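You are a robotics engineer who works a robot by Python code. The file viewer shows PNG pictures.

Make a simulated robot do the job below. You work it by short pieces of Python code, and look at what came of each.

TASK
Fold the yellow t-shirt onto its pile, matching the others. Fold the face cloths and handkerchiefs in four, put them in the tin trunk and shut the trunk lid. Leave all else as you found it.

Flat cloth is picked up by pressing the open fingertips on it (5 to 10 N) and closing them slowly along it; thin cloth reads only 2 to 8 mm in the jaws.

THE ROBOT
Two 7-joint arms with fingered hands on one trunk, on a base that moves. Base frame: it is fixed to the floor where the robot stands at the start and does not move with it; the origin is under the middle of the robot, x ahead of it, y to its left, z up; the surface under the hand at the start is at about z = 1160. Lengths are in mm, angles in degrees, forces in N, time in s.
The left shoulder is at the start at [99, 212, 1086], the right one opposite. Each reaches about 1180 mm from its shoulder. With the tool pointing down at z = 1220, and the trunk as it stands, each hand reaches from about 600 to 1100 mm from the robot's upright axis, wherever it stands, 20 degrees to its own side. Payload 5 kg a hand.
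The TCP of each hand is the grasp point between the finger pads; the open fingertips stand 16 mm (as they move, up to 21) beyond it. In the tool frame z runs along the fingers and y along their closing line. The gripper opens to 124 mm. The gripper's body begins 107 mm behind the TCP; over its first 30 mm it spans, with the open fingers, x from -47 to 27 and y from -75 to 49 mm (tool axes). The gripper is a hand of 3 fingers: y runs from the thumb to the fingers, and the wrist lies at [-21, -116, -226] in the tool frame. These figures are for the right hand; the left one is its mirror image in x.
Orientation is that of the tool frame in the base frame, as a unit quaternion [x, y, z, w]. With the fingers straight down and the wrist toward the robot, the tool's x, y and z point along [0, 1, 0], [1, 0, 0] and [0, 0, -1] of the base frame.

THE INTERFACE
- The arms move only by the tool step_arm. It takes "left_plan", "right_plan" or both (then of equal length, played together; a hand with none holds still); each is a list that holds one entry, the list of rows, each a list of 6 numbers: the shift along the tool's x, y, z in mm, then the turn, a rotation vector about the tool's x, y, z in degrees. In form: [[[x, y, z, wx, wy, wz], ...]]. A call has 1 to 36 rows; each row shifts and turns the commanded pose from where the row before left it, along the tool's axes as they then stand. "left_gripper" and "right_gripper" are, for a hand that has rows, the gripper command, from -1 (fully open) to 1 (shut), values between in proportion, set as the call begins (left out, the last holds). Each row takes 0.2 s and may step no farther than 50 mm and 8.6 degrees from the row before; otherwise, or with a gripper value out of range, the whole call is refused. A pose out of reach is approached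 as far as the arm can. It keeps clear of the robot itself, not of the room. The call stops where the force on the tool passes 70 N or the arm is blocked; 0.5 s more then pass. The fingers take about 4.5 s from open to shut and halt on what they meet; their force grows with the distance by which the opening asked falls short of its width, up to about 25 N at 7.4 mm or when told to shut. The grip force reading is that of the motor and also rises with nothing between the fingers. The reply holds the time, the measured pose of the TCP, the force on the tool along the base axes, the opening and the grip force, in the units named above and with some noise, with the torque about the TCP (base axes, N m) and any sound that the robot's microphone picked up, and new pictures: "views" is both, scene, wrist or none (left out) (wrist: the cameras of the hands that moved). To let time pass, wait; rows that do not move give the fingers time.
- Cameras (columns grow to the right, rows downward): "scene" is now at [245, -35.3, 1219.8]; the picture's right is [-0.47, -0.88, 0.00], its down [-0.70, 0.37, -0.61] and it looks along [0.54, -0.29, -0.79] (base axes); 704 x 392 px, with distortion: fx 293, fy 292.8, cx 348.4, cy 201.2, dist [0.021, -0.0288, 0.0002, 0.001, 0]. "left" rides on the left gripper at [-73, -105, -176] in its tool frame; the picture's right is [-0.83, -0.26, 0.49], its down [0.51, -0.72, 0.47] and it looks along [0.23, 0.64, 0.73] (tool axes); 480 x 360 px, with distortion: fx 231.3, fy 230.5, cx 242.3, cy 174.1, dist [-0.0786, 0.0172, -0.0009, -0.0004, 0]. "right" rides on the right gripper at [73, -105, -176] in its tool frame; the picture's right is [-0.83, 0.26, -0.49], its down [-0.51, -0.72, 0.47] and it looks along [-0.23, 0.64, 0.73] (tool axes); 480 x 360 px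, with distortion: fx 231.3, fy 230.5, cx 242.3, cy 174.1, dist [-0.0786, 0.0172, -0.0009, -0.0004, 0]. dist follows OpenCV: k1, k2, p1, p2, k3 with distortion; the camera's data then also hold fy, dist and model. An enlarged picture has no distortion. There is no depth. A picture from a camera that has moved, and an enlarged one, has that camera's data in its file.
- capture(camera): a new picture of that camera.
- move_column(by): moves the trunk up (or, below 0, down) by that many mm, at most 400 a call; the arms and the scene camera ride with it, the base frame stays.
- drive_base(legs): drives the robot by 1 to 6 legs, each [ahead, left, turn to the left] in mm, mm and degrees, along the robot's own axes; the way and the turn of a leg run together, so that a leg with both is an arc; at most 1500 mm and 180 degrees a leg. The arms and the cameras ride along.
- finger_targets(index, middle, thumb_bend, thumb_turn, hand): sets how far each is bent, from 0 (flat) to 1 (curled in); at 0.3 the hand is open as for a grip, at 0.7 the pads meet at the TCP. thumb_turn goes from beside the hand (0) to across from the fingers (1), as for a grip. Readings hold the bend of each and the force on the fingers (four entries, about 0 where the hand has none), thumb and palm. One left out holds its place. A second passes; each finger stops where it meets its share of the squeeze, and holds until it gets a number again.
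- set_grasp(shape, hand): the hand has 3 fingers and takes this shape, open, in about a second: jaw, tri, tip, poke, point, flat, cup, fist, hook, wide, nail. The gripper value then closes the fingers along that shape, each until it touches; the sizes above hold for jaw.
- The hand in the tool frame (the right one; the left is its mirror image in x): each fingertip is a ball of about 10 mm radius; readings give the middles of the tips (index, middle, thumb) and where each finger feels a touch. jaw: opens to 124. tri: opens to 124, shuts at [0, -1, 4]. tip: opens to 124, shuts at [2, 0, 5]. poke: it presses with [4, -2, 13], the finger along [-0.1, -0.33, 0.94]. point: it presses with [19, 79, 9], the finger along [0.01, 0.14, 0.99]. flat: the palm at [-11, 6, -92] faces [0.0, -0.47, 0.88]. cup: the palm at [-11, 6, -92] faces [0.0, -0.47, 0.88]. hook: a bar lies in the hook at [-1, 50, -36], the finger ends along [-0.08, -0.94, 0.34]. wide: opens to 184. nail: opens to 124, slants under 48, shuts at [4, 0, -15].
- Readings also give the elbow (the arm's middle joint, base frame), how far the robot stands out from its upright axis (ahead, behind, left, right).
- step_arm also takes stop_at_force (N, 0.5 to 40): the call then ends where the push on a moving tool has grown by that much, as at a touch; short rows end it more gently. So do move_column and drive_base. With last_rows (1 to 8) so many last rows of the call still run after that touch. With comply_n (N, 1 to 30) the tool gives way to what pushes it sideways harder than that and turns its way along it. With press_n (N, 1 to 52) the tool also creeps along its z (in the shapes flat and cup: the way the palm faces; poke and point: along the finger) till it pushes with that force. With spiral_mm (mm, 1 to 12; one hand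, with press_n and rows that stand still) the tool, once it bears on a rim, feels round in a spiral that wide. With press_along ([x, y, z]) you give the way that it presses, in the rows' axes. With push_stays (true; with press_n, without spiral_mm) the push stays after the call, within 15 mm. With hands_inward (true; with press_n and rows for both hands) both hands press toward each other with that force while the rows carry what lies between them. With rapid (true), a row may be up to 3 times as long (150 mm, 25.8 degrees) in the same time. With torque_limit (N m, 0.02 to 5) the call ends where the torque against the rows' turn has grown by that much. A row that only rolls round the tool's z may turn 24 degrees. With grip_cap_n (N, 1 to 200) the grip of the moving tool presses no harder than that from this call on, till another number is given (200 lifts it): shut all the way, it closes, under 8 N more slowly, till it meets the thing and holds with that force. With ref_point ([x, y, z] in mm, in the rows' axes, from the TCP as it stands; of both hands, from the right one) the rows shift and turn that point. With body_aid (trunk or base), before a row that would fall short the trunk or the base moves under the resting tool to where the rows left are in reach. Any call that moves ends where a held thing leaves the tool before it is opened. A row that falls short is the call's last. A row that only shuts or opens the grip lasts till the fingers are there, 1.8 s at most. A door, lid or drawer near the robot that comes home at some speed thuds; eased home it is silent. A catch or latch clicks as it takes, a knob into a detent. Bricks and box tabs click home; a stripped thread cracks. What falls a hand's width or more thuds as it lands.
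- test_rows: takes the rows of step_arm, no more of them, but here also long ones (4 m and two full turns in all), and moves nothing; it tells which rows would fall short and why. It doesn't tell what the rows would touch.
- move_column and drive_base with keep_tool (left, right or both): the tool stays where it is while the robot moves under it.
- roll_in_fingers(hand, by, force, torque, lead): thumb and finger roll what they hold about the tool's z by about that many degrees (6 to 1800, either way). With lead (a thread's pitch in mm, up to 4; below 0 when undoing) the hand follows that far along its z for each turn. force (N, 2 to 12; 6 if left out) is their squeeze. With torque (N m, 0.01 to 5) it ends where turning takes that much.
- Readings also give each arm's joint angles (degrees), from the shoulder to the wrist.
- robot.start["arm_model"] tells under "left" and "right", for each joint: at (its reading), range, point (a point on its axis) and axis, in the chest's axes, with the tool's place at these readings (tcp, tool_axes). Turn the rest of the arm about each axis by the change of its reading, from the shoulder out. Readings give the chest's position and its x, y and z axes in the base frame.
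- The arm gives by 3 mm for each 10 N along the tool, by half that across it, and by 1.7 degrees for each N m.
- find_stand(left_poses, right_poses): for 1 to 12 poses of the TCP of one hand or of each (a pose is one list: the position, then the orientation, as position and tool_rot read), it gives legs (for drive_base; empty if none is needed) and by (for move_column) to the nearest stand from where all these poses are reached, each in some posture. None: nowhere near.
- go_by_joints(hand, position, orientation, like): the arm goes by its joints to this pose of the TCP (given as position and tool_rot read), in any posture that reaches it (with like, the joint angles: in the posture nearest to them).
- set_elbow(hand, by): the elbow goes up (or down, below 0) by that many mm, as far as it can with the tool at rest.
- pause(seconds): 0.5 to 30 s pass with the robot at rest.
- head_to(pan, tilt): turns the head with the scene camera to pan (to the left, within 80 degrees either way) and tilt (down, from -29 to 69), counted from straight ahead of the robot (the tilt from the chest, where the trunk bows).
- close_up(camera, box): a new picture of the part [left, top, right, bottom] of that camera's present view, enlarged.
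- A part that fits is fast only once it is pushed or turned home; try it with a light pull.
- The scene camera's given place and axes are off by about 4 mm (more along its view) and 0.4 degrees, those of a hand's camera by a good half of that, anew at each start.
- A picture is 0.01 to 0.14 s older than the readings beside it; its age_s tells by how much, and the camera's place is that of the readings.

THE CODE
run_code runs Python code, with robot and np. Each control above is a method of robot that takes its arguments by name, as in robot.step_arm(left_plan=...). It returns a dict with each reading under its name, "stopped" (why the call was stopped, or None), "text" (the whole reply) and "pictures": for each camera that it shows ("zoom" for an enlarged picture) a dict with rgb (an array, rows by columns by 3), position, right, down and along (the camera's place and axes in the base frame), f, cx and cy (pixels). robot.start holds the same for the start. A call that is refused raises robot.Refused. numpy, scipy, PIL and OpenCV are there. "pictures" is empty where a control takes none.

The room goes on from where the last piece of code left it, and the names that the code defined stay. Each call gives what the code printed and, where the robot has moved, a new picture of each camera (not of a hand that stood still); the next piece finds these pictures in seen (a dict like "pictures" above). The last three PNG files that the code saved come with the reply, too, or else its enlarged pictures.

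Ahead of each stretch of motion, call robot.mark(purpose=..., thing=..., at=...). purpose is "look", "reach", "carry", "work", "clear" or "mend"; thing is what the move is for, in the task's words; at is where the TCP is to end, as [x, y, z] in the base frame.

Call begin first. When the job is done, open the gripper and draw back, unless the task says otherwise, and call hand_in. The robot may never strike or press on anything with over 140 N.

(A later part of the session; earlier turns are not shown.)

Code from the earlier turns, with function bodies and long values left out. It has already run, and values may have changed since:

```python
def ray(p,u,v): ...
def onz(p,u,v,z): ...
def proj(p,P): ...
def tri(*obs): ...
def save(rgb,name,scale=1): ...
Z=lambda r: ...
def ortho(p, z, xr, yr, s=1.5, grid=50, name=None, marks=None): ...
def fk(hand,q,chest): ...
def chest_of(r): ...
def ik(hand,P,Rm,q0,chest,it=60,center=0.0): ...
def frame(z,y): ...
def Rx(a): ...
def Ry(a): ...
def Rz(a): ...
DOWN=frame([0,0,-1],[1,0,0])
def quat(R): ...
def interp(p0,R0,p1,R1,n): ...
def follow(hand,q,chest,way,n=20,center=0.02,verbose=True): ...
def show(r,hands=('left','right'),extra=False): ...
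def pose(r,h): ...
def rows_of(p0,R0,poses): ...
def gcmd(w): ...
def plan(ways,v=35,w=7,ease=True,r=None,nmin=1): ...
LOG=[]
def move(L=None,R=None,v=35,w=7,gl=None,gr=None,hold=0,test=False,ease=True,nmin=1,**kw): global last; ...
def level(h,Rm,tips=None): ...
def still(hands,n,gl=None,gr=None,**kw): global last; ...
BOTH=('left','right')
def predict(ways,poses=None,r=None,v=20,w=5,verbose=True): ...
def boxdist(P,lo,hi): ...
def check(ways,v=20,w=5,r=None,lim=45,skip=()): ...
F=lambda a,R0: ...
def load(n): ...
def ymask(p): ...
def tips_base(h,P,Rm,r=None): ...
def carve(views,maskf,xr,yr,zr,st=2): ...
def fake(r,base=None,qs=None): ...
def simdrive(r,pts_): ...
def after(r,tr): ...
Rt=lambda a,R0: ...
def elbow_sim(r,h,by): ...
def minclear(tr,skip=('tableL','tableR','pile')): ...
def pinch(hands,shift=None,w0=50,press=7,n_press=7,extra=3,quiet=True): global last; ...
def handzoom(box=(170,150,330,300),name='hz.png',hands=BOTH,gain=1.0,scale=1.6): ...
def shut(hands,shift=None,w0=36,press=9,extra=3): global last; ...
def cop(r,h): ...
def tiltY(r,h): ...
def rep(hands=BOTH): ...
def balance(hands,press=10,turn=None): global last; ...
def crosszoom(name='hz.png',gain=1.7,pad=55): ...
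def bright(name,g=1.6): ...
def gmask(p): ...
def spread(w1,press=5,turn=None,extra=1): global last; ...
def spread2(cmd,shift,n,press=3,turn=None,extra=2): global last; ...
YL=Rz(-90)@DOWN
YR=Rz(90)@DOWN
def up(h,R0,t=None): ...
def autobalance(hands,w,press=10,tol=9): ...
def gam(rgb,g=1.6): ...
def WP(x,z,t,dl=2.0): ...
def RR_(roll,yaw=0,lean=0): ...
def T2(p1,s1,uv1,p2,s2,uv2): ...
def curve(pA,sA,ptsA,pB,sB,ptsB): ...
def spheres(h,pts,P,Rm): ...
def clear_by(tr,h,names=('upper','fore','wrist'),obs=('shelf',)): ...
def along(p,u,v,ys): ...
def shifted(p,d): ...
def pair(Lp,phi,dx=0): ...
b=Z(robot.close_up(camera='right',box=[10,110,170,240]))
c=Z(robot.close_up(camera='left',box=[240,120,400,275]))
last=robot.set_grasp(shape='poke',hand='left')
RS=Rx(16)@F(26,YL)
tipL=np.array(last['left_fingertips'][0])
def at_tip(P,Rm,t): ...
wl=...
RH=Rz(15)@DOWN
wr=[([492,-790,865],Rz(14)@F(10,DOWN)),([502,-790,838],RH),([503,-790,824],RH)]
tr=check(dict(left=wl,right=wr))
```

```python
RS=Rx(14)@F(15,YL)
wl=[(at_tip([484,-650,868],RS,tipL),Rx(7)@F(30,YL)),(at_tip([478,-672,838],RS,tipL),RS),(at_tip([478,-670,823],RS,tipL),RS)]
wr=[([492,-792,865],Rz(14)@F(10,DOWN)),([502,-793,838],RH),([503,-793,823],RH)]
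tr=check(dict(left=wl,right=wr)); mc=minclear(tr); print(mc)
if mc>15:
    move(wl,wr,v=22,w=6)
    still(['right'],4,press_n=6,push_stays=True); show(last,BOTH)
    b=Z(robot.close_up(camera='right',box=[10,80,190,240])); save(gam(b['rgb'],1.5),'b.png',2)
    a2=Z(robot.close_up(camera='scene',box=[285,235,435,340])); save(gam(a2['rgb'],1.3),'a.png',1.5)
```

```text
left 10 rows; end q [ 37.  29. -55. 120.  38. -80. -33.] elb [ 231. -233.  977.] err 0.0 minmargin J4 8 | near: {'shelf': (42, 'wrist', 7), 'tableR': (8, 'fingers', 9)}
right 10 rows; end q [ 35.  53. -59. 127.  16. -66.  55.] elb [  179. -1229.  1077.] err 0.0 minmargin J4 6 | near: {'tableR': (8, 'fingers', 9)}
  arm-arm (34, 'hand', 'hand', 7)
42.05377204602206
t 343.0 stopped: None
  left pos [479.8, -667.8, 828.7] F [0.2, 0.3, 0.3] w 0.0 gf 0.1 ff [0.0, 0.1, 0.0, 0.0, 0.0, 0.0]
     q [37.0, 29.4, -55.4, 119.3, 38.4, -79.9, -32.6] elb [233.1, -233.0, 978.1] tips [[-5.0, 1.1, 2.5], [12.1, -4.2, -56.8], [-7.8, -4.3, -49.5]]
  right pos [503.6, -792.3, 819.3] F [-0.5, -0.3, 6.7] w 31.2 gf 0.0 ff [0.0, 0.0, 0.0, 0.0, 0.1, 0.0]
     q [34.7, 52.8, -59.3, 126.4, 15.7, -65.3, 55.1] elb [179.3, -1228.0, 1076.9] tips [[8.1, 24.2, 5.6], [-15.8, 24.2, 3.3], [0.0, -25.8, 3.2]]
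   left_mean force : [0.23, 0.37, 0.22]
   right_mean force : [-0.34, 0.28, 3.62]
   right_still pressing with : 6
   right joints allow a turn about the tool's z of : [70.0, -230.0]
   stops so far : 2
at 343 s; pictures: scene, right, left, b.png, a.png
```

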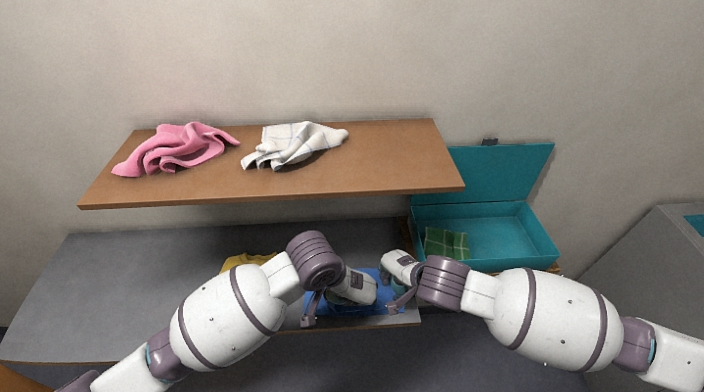

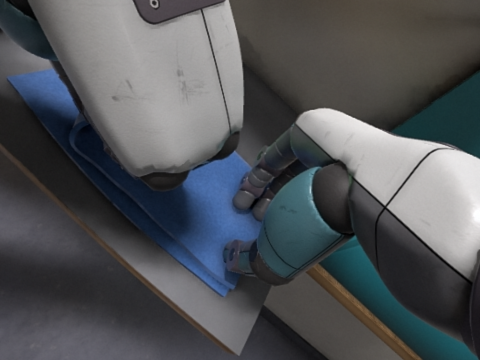

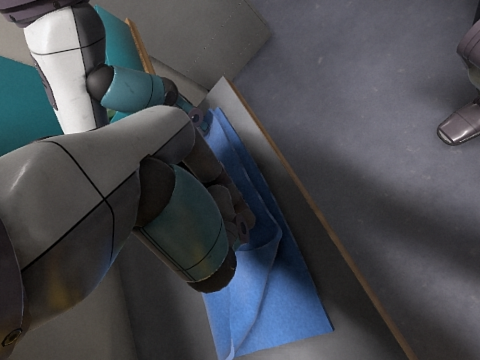

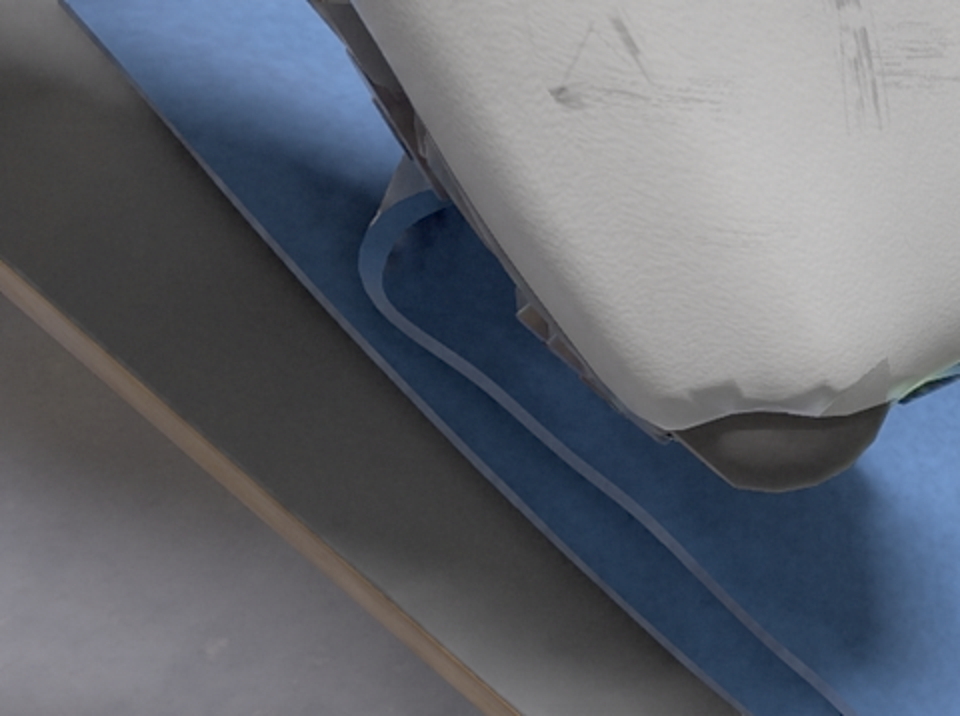

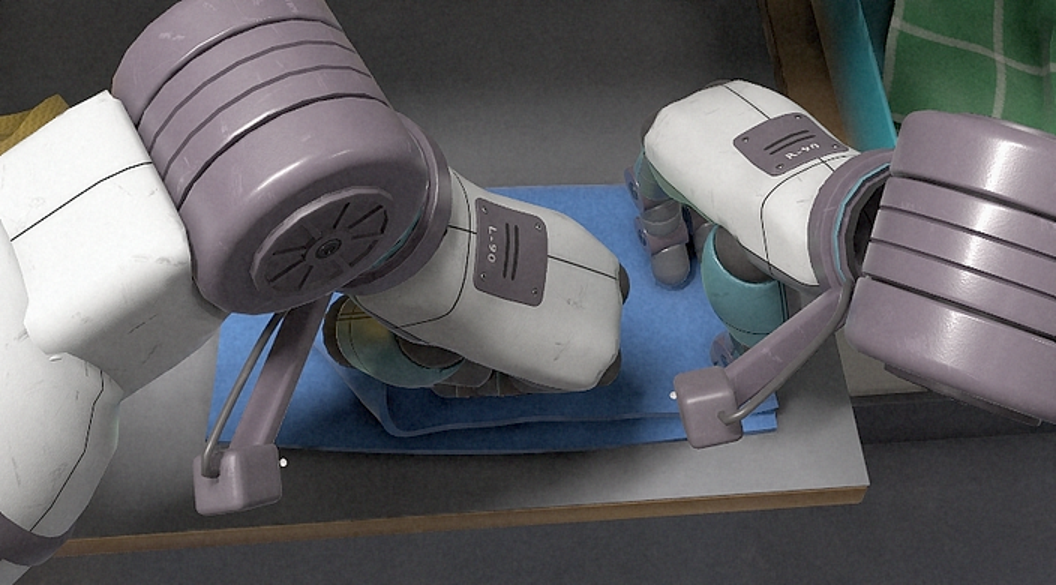

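```python
tipL=np.array(last['left_fingertips'][0])
wl=[(at_tip(p,RS,tipL),RS) for p in ([477,-662,819.5],[476,-640,819],[473,-605,820],[469,-570,823],[467,-556,840])]
tr=check(dict(left=wl)); print(minclear(tr))
move(L=wl,v=11,w=5); show(last,BOTH)
b=Z(robot.close_up(camera='right',box=[0,50,250,310])); save(gam(b['rgb'],1.5),'b.png',2)
```

```text
left 8 rows; end q [ 34.  43. -49. 125.  47. -75. -37.] elb [ 188. -134. 1028.] err 0.0 minmargin J4 19 | near: {'tableR': (2, 'fingers', 1), 'pile': (0, 'thumbtip', 7)}
  arm-arm (41, 'hand', 'hand', 0)
51.359249987485384
t 346.2 stopped: None
  left pos [471.9, -555.7, 844.1] F [0.0, 0.6, 0.2] w 0.0 gf 0.1 ff [0.0, 0.0, 0.0, 0.0, 0.0, 0.1]
     q [33.5, 43.1, -49.1, 125.4, 46.6, -74.9, -37.9] elb [188.0, -134.8, 1026.2] tips [[-4.6, 0.9, 4.3], [12.1, -4.2, -56.8], [-7.8, -4.3, -49.5]]
  right pos [503.7, -792.2, 819.4] F [-0.8, 0.2, 5.7] w 30.4 gf 0.1 ff [0.1, 0.0, 0.0, 0.0, 0.1, 0.0]
     q [34.7, 52.8, -59.3, 126.5, 15.6, -65.4, 55.1] elb [179.3, -1228.0, 1076.9] tips [[7.7, 24.0, 4.9], [-15.4, 25.4, 4.5], [0.0, -25.8, 3.2]]
   right_still pressing with : 6
   left joints allow a turn about the tool's z of : [160.0, -110.0]
   stops so far : 2
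at 346 s; pictures: scene, left, b.png
```

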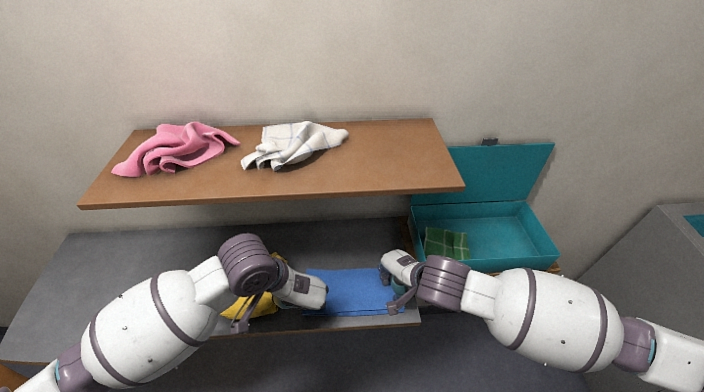

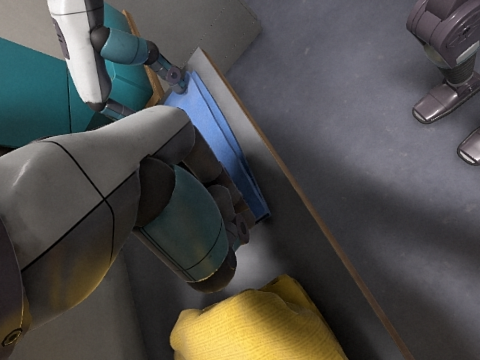

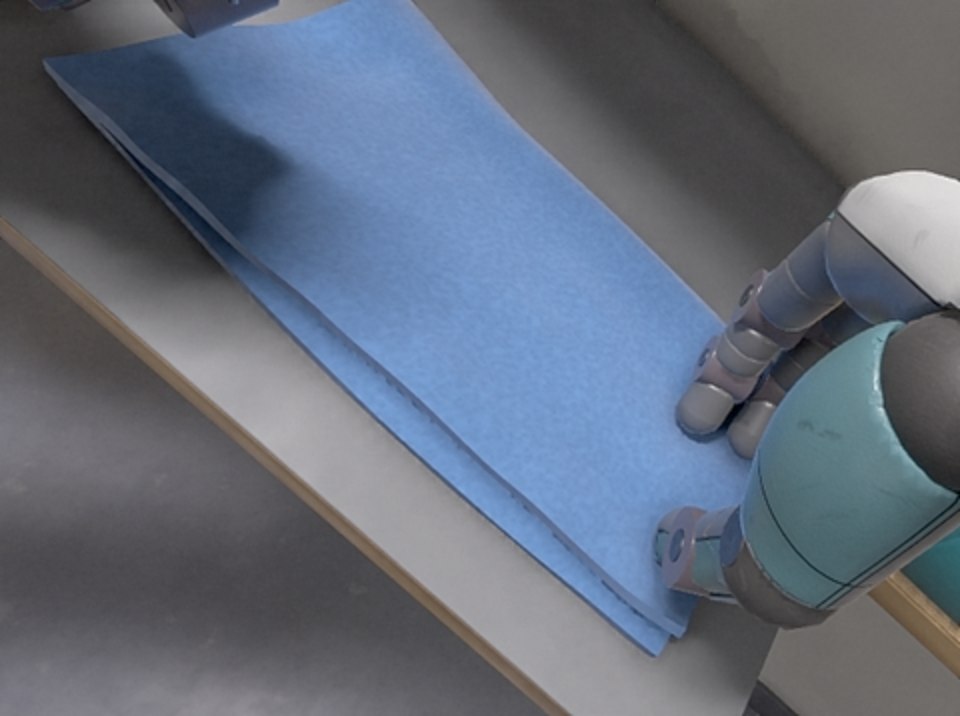

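```python
R2=Rz(-2)@YR
wl=[([470,-556,875],Rx(8)@F(22,YL)),([478,-540,915],Rx(2)@F(30,YL)),([490,-515,945],F(32,YL)),([490,-510,950],F(32,YL))]
wr=[([503,-790,838],Rz(20)@F(2,DOWN)),([505,-750,842],F(4,Rz(50)@DOWN)),([510,-700,835],F(3,Rz(82)@DOWN)),([511,-691,825],up('right',R2,-0.1))]
tr=check(dict(left=wl,right=wr)); mc=minclear(tr); print(mc)
if mc>12:
    robot.mark(purpose='reach',thing='blue face cloth',at=[511,-691,820])
    move(wl,wr,v=26,w=7.5,gr=gcmd(56)); show(last,BOTH)
    a=Z(robot.close_up(camera='scene',box=[295,240,415,330]))
    ortho(a,809,(425,625),(-850,-540),s=3,grid=25,name='o.png')
```

```text
left 17 rows; end q [ 26.  59. -37. 136.  53. -51. -44.] elb [ 122.  -43. 1111.] err 0.0 minmargin J4 8 | near: {'tableR': (31, 'fingers', 0), 'pile': (-1, 'thumbtip', 1)}
right 17 rows; end q [ 63.  47. -82. 111.  77. -47. -31.] elb [  320. -1187.  1142.] err 0.0 minmargin J4 16 | near: {'shelf': (15, 'fore', 16), 'tableR': (9, 'fingers', 0)}
  arm-arm (81, 'knuckle', 'hand', 14)
14.668761997665655
t 349.3 stopped: None
  left pos [490.4, -509.9, 949.8] F [-0.3, 0.3, 0.5] w 0.0 gf 0.1 ff [0.0, 0.0, 0.0, 0.1, 0.1, 0.0]
     q [25.9, 59.4, -37.5, 135.6, 53.3, -50.1, -43.5] elb [121.0, -42.0, 1113.0] tips [[-4.6, 0.9, 4.3], [12.1, -4.2, -56.8], [-7.8, -4.3, -49.5]]
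  right pos [510.6, -691.0, 822.1] F [0.1, -0.3, 0.4] w 57.2 gf 0.0 ff [0.0, 0.0, 0.0, 0.0, 0.0, 0.0]
     q [62.2, 46.3, -80.9, 110.2, 76.3, -47.9, -31.6] elb [318.0, -1186.0, 1138.1] tips [[8.1, 37.1, 4.2], [-15.8, 37.6, 4.8], [0.5, -40.6, 2.7]]
   left joints allow a turn about the tool's z of : [220.0, -90.0]
   right joints allow a turn about the tool's z of : [130.0, -170.0]
   stops so far : 2
at 349 s; pictures: scene, right, left, o.png
```

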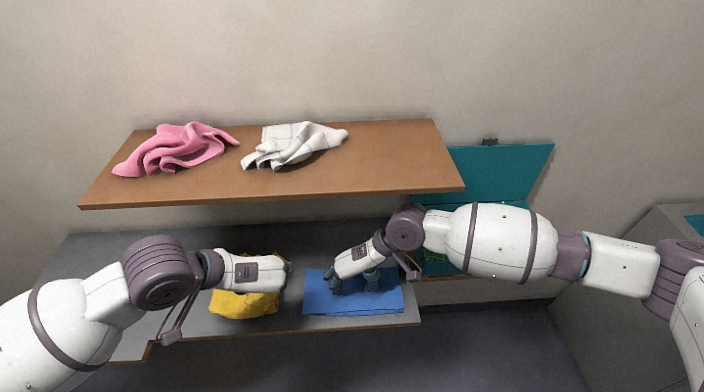

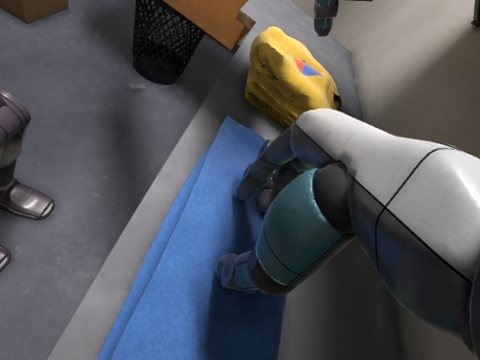

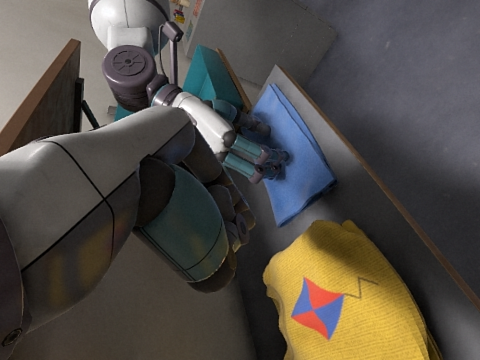

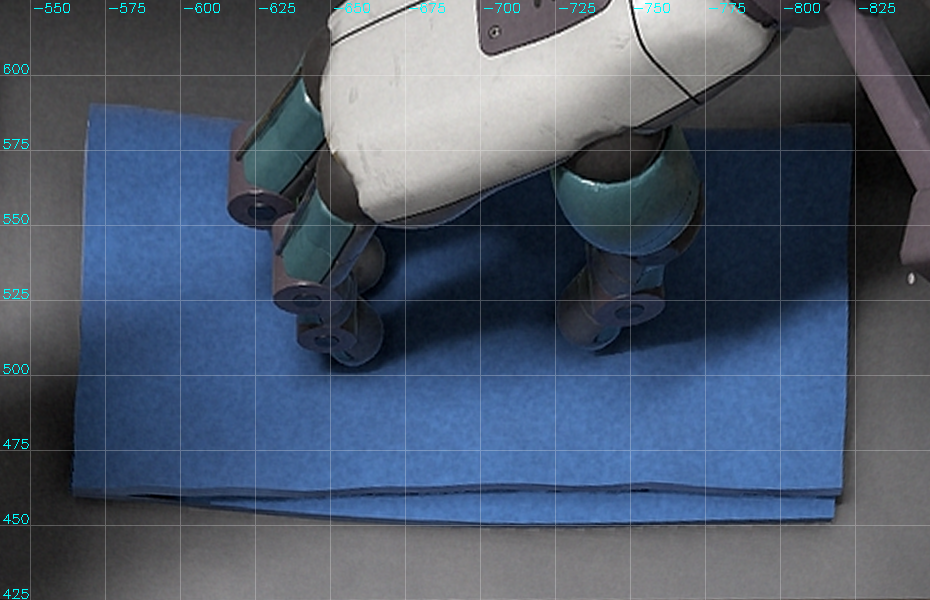

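```python
robot.mark(purpose='work',thing='blue face cloth',at=[511,-690,819])
last=robot.step_arm(right_plan=[[[-1,0.75,0,0,0,0]]*2+[[0]*6]*2],press_n=9); LOG.append(last); rep(['right'])
last=robot.step_arm(right_plan=[[[0]*6]*13],right_gripper=1,press_n=8,grip_cap_n=16); LOG.append(last); show(last,['right'])
a=Z(robot.close_up(camera='scene',box=[295,240,415,330])); save(gam(a['rgb'],1.3),'a.png',1.4)
b=Z(robot.close_up(camera='left',box=[200,70,360,230])); save(gam(b['rgb'],1.3),'b.png',1.6)
```

```text
[('right', 'cop', [-5.7, 3.2, 9.0], 'tilt -0.12', 'z', 819.0, 'ff', [0.0, 0.0, 0.0, 0.0, 0.0])]
t 356.1 stopped: None
  right pos [512.1, -688.6, 820.3] F [-1.4, 0.6, 8.2] w 0.0 gf 16.0 ff [0.1, 0.0, 0.1, 0.0, 0.0, 0.1]
     q [62.0, 45.8, -80.8, 109.7, 76.2, -47.8, -31.7] elb [319.1, -1182.9, 1135.1] tips [[6.5, 6.1, 6.2], [-16.4, 6.5, 5.2], [-0.8, -18.7, 5.0]]
   left_mean force : [-0.32, 0.37, 0.51]
   right_mean force : [-1.15, 0.61, 8.03]
   right joints allow a turn about the tool's z of : [130.0, -170.0]
   stops so far : 2
at 356 s; pictures: scene, right, a.png, b.png
```

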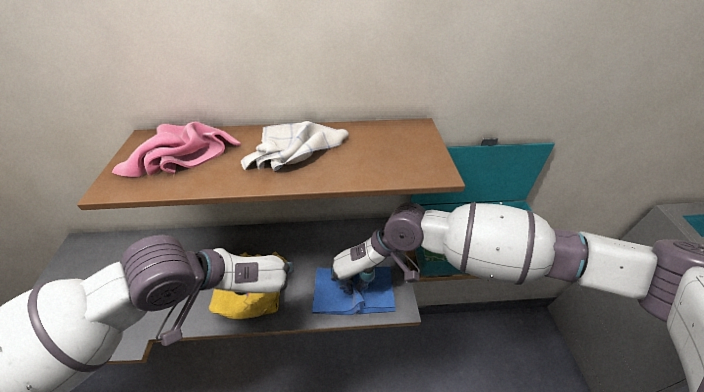

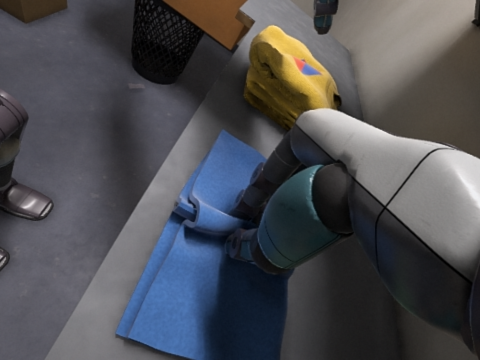

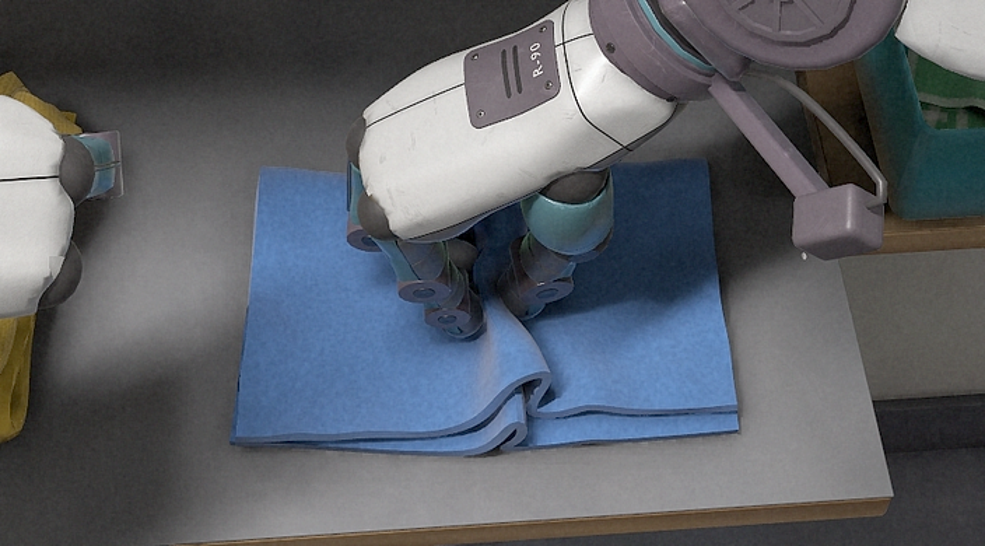

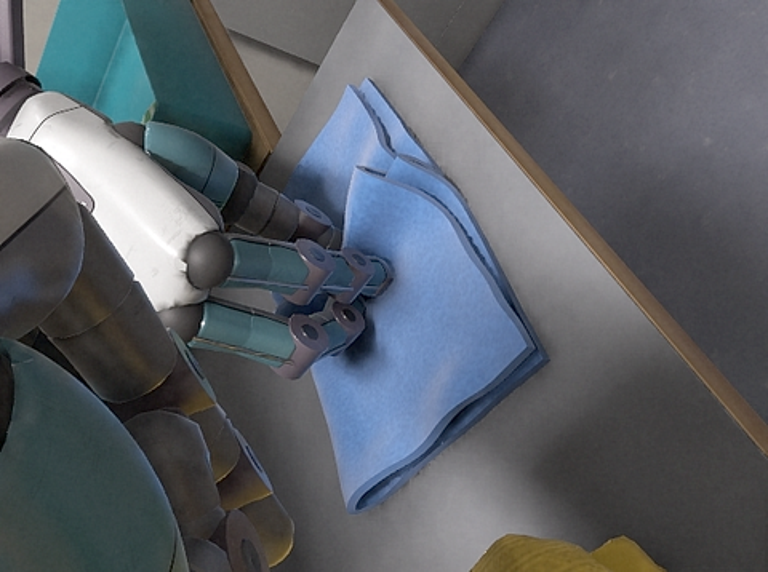

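```python
w0=[([503,-689,836],RR_(3,-3,2)),([480,-692,868],RR_(8,-6,4))]
tr=check(dict(right=w0)); mc=minclear(tr); print(mc)
robot.mark(purpose='carry',thing='blue face cloth',at=[680,-1160,836])
move(R=w0,v=16,w=5); show(last,['right'])
a=Z(robot.close_up(camera='scene',box=[295,240,415,340])); save(gam(a['rgb'],1.3),'a.png',1.4)
b=Z(robot.close_up(camera='right',box=[100,120,320,340])); save(gam(b['rgb'],1.3),'b.png',1.8)
```

```text
right 4 rows; end q [ 58.  53. -78. 120.  72. -39. -27.] elb [  272. -1228.  1150.] err 0.0 minmargin J4 24 | near: {'shelf': (22, 'fore', 0), 'tableR': (14, 'fingers', 0)}
  arm-arm (69, 'knuckle', 'knuckle', 3)
22.099878195242297
  ! right off by 3.3 mm 0.4 deg
t 357.6 stopped: None
  right pos [480.6, -693.1, 864.9] F [0.0, 0.1, -0.9] w 0.0 gf 16.1 ff [0.1, 0.1, 0.0, 0.1, 0.1, 0.1]
     q [57.7, 53.4, -77.4, 120.3, 70.6, -39.0, -26.4] elb [270.9, -1228.1, 1147.8] tips [[6.5, 6.1, 6.2], [-14.6, 7.8, 5.4], [-1.2, -18.5, 4.8]]
   right joints allow a turn about the tool's z of : [150.0, -220.0]
   stops so far : 2
at 358 s; pictures: scene, right, a.png, b.png
```

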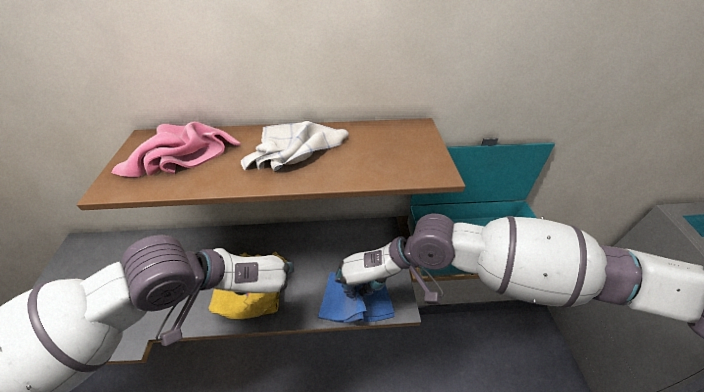

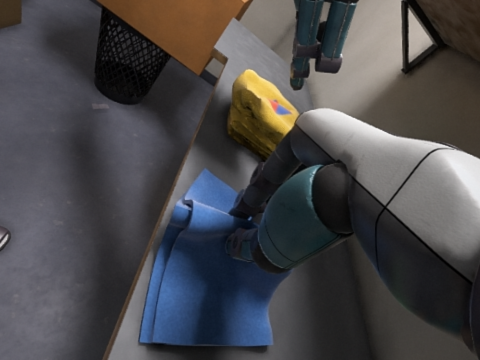

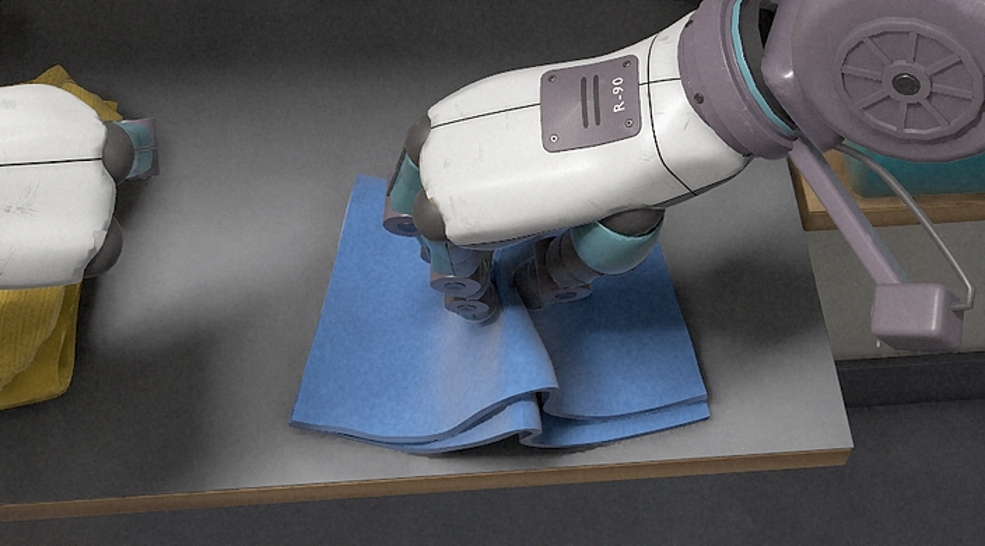

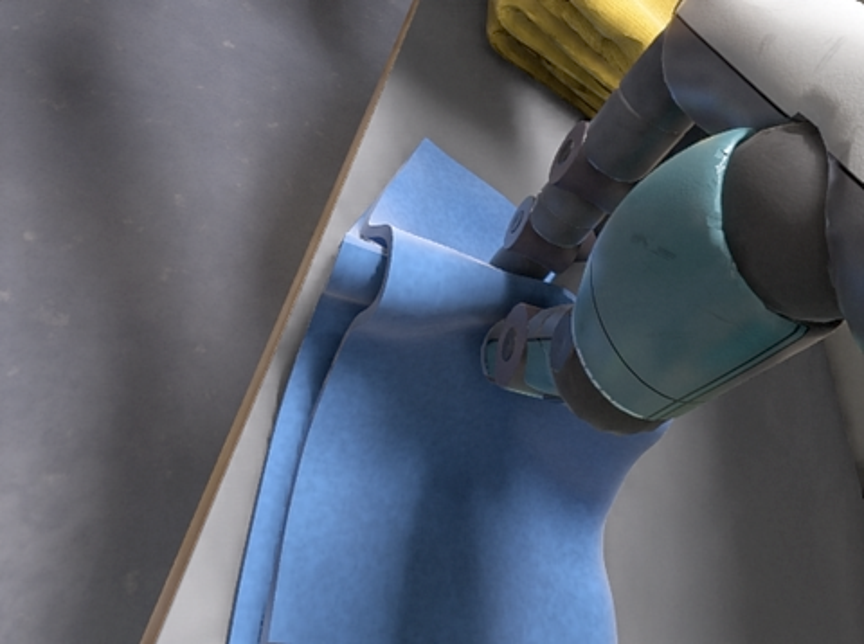

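```python
w1=[([455,-698,905],RR_(12,-8,4)),([443,-725,942],RR_(12,-12,2)),([445,-765,950],RR_(11,-22,1))]
tr=check(dict(right=w1)); mc=minclear(tr); print(mc)
if mc>14:
    move(R=w1,v=22,w=5); show(last,['right'])
    a=Z(robot.close_up(camera='scene',box=[330,240,450,350])); save(gam(a['rgb'],1.3),'a.png',1.4)
    b=Z(robot.close_up(camera='right',box=[100,140,320,350])); save(gam(b['rgb'],1.3),'b.png',1.8)
```

```text
right 8 rows; end q [ 54.  69. -71. 134.  64. -35.  -5.] elb [  188. -1300.  1218.] err 0.0 minmargin J4 10 | near: {'shelf': (33, 'wrist', 0)}
  arm-arm (59, 'knuckle', 'knuckle', 2)
32.62798832028368
t 359.6 stopped: None
  right pos [444.5, -765.5, 950.3] F [-0.2, 0.5, -0.3] w 0.0 gf 16.0 ff [0.0, 0.0, 0.1, 0.0, 0.0, 0.1]
     q [53.9, 68.7, -69.9, 133.9, 65.4, -35.3, -6.8] elb [188.0, -1299.8, 1217.2] tips [[6.5, 6.1, 6.2], [-15.9, 6.8, 5.2], [-1.6, -18.1, 4.3]]
   right joints allow a turn about the tool's z of : [50.0, -230.0]
   stops so far : 2
at 361 s; pictures: scene, right, a.png, b.png
```

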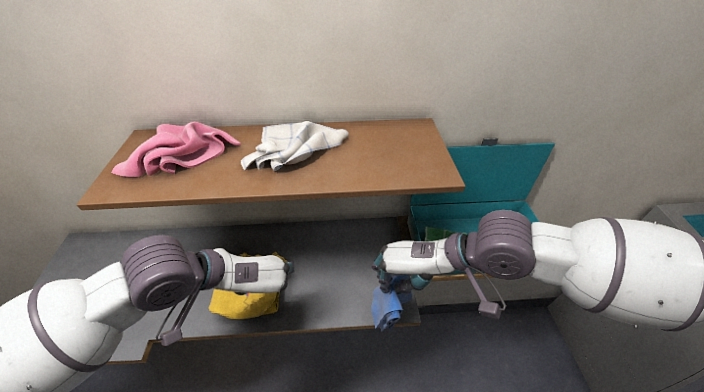

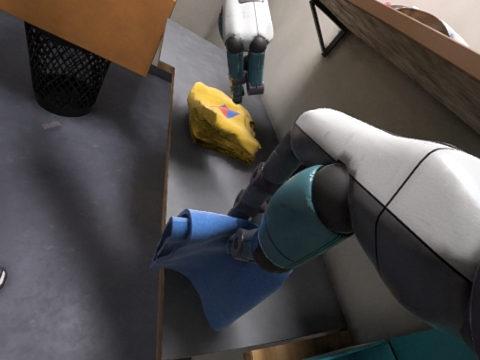

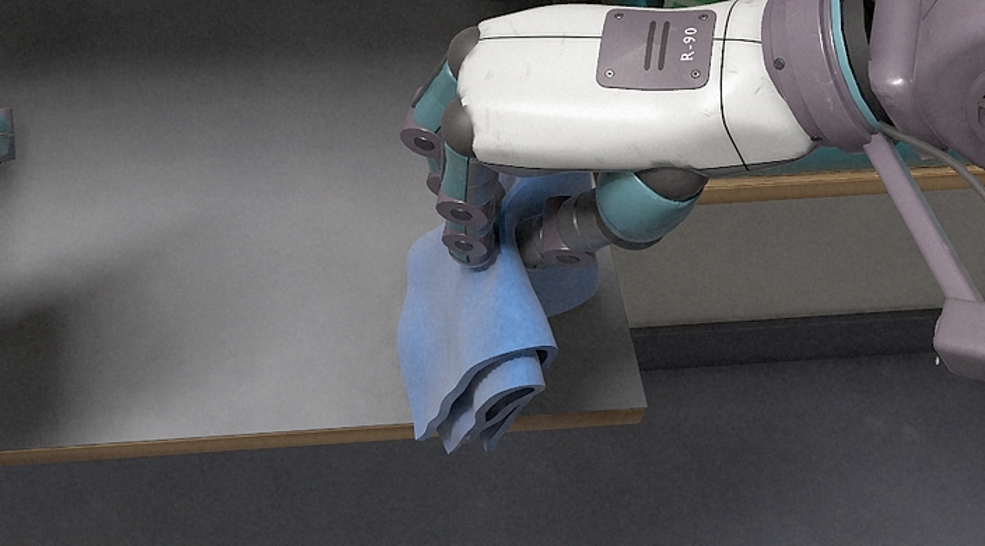

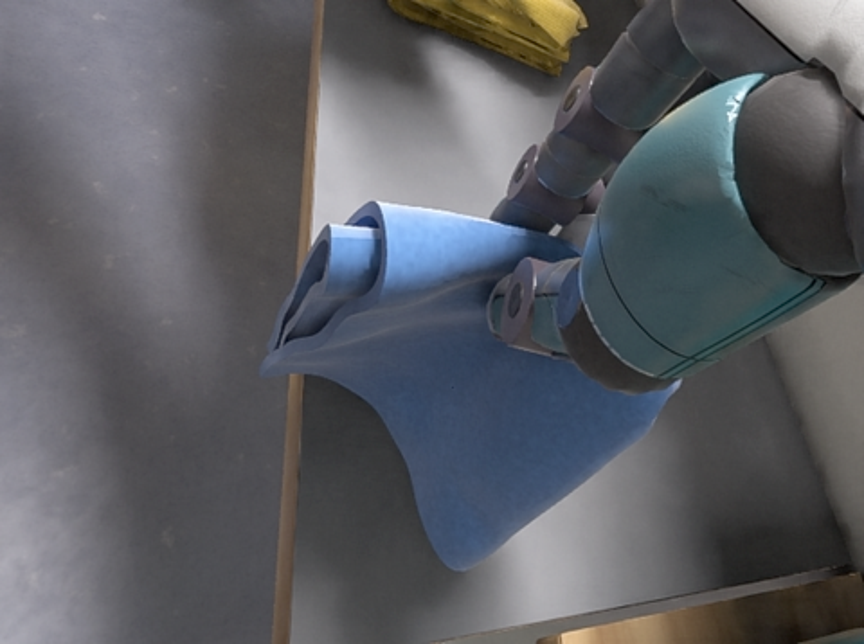

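```python
yS=-1150
w=[([452,-880,952],RR_(7,-52)),([466,-1050,942],RR_(2,-82)),([485,yS+8,925],RR_(0,-90)),([520,yS,914],DOWN),([555,yS,912],DOWN),([597,yS,890],DOWN),([632,yS,866],DOWN),([660,yS,849],DOWN),([679,yS,842],DOWN)]
tr=check(dict(right=w)); mc=minclear(tr); print(mc)
for t in tr['right'][::4]: print(t[0].round(),t[1][3].round(),t[1][5].round(),t[2].round())
```

```text
right 32 rows; end q [ 47.  70. -57.  95.  49. -40.  36.] elb [  167. -1305.  1214.] err 0.0 minmargin J4 5 | near: {'wall': (15, 'knuckle', 31), 'lid': (-9, 'knuckle', 31), 'trF': (10, 'thumbtip', 25), 'trB': (-8, 'knuckle', 31)}
  arm-arm (131, 'knuckle', 'knuckle', 0)
-9.000000000000227
[ 53.  70. -69. 134.  64. -35.  -4.] [  182. -1303.  1220.] [ 401. -924. 1150.] [ 445. -772.  951.]
[ 46.  77. -64. 138.  44. -36.  24.] [  130. -1326.  1256.] [ 364. -963. 1158.] [ 449. -841.  952.]
[ 41.  85. -61. 139.  32. -38.  45.] [   92. -1341.  1305.] [  346. -1006.  1164.] [ 455. -918.  951.]
[ 40.  91. -61. 137.  28. -39.  60.] [   66. -1346.  1350.] [  342. -1053.  1165.] [ 461. -999.  947.]
[ 39.  96. -62. 131.  30. -36.  65.] [   48. -1347.  1384.] [  351. -1113.  1161.] [  470. -1081.   938.]
[ 39.  96. -61. 123.  36. -33.  62.] [   49. -1347.  1383.] [  378. -1167.  1146.] [  494. -1146.   921.]
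[ 41.  86. -57. 113.  46. -38.  49.] [   91. -1342.  1312.] [  458. -1171.  1131.] [  574. -1150.   905.]
[ 44.  75. -57. 102.  47. -39.  41.] [  139. -1321.  1243.] [  525. -1171.  1086.] [  641. -1150.   860.]
at 361 s; pictures: none, as the robot has not moved
```

```python
move(R=w,v=[42,42,38,28,22,20,20,18,14],w=7.5); show(last,['right'])
a=Z(robot.close_up(camera='scene',box=[410,195,570,295])); save(gam(a['rgb'],1.5),'a.png',1.4)
b=Z(robot.close_up(camera='right',box=[110,150,330,359])); save(gam(b['rgb'],1.6),'b.png',1.7)
pr=robot.capture(camera='right')['pictures']['right']
ortho(pr,822,(540,760),(-1260,-1040),s=3,grid=25,name='or.png'); bright('or.png')
```

```text
t 366.5 stopped: None
  right pos [677.5, -1150.7, 843.1] F [-0.3, 0.2, -0.7] w 0.0 gf 15.9 ff [0.1, 0.0, 0.1, 0.0, 0.0, 0.0]
     q [47.5, 70.5, -58.2, 95.4, 48.7, -39.0, 37.5] elb [166.1, -1307.0, 1218.1] tips [[8.8, 4.8, 5.1], [-15.9, 6.8, 5.2], [-5.3, -17.8, 2.9]]
   right joints allow a turn about the tool's z of : [150.0, -180.0]
   stops so far : 2
at 367 s; pictures: scene, right, a.png, b.png, or.png
```

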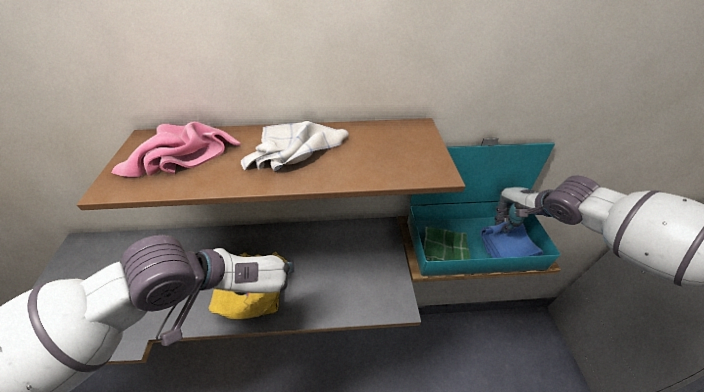

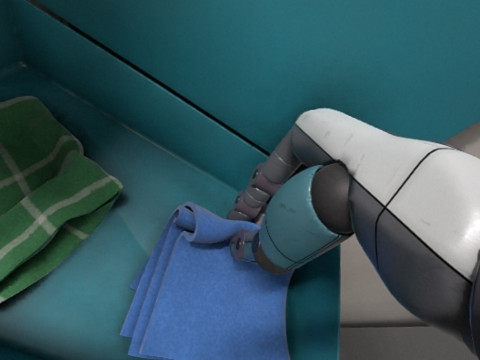

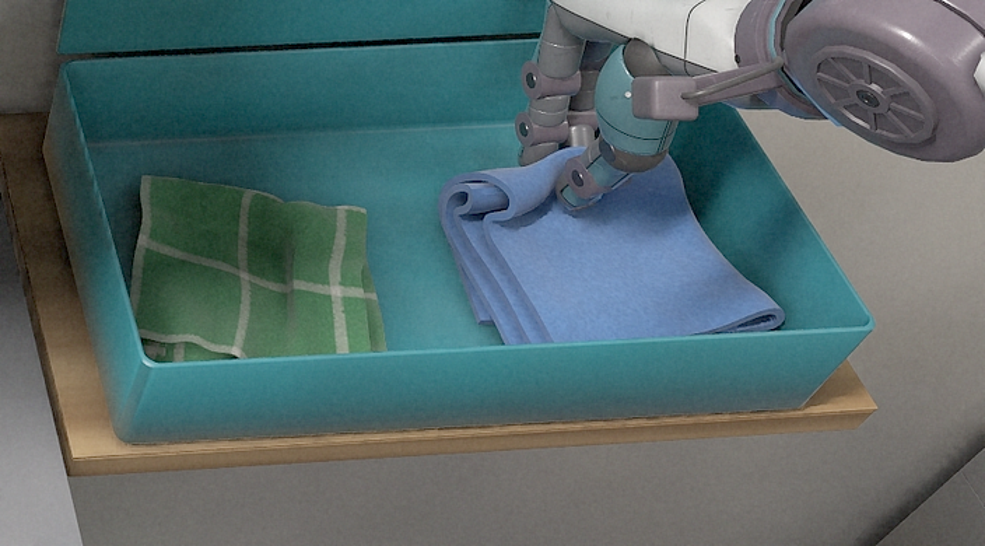

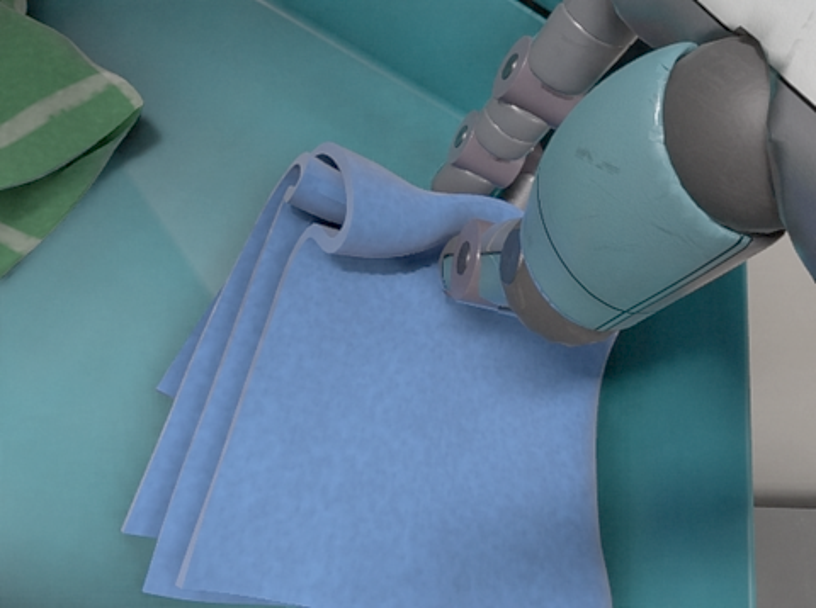

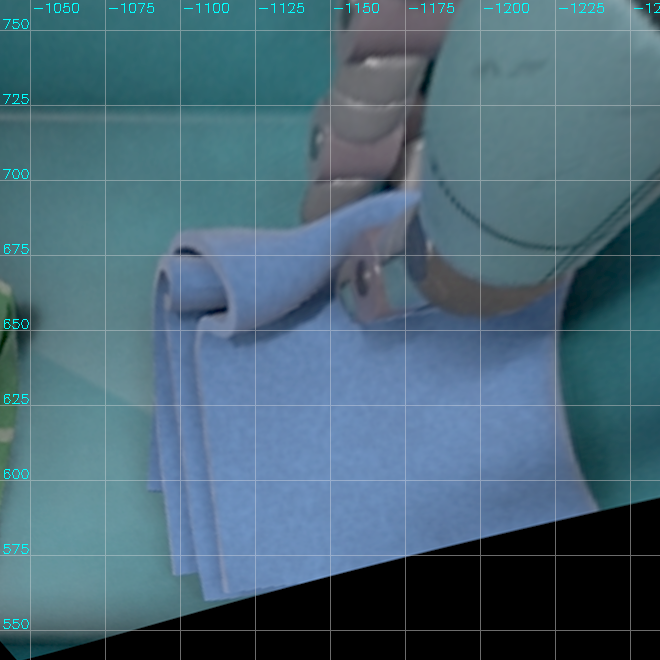

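```python
robot.mark(purpose='clear',thing='blue face cloth',at=[630,-1135,890])
move(R=[([668,-1138,840],F(-9,DOWN))],v=8,w=4)
still(['right'],5,gr=gcmd(32),grip_cap_n=200)
move(R=[([669,-1138,868],F(-6,DOWN)),([655,-1136,888],F(-2,DOWN)),([632,-1134,890],DOWN)],v=18,w=5); show(last,['right'])
a=Z(robot.close_up(camera='scene',box=[410,195,570,295])); save(gam(a['rgb'],1.5),'a.png',1.4)
b=Z(robot.close_up(camera='right',box=[110,150,330,359])); save(gam(b['rgb'],1.6),'b.png',1.7)
```

```text
t 371.5 stopped: None
  right pos [631.8, -1133.9, 890.2] F [0.2, 0.2, -0.7] w 33.0 gf 0.1 ff [0.0, 0.0, 0.1, 0.0, 0.0, 0.0]
     q [45.6, 77.2, -56.7, 106.3, 47.0, -41.8, 43.5] elb [133.1, -1326.0, 1259.2] tips [[8.4, 25.8, 5.5], [-16.0, 26.4, 4.6], [-0.3, -27.3, 4.9]]
   right joints allow a turn about the tool's z of : [140.0, -190.0]
   stops so far : 2
at 372 s; pictures: scene, right, a.png, b.png
```

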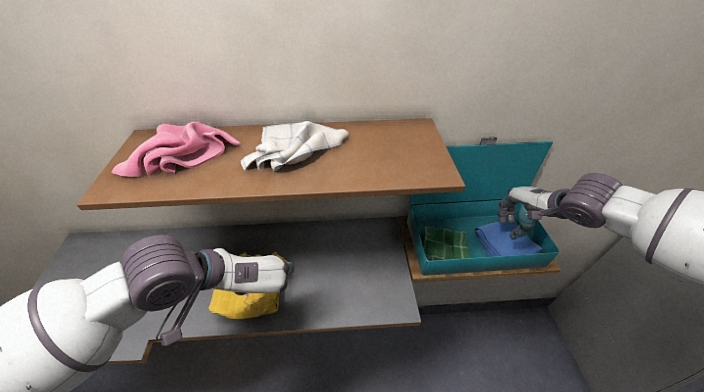

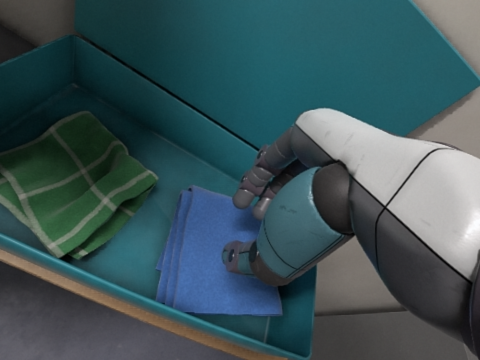

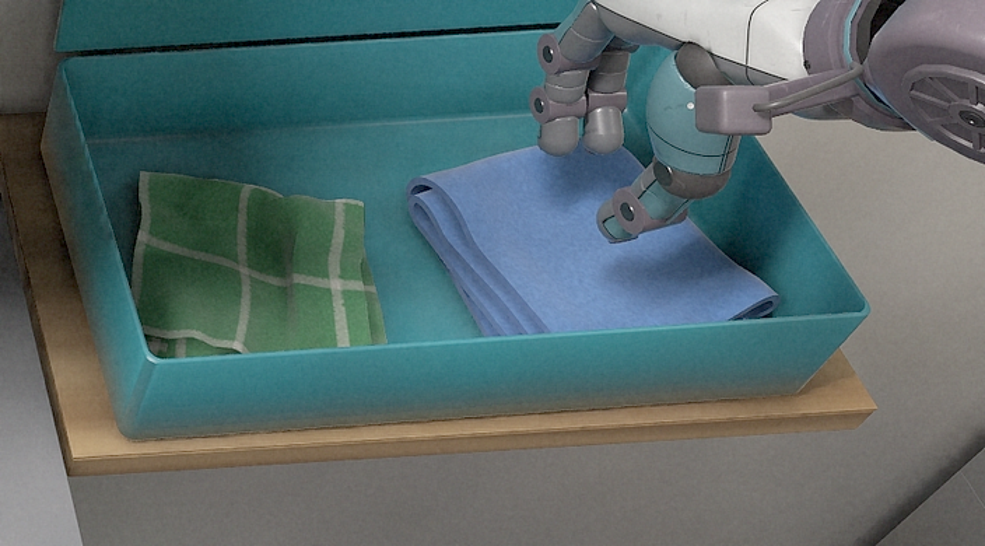

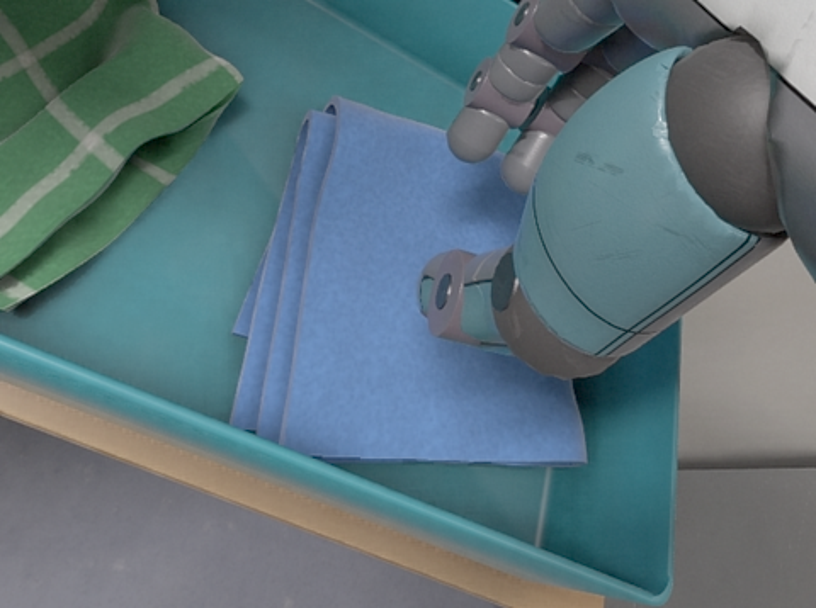

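```python
for r in LOG[-3:]: print(r['time'],r['right_position'],r['right_wrist_force'],r['right_finger forces'],r.get('right_touch'),[l for l in r['text'].split('\n') if 'sound' in l.lower() or 'heard' in l.lower()])
TK2=Z(robot.close_up(camera='scene',box=[395,125,575,290])); save(gam(TK2['rgb'],1.4),'a.png',1.8)
ortho(TK2,876,(520,790),(-1280,-860),s=2.5,grid=25,name='o.png'); bright('o.png')
pr=robot.capture(camera='right')['pictures']['right']
ortho(pr,824,(530,760),(-1260,-1020),s=3,grid=25,name='or.png'); bright('or.png')
```

```text
367.7 [667.2, -1138.0, 839.7] [0.1, -0.2, -0.3] [0.1, 0.0, 0.1, 0.0, 0.0, 0.1] None []
369.8 [668.1, -1138.1, 840.4] [0.2, -0.1, -0.5] [0.0, 0.0, 0.1, 0.1, 0.0, 0.0] None []
371.5 [631.8, -1133.9, 890.2] [0.2, 0.2, -0.7] [0.0, 0.0, 0.1, 0.0, 0.0, 0.0] None []
at 372 s; pictures: a.png, o.png, or.png
```

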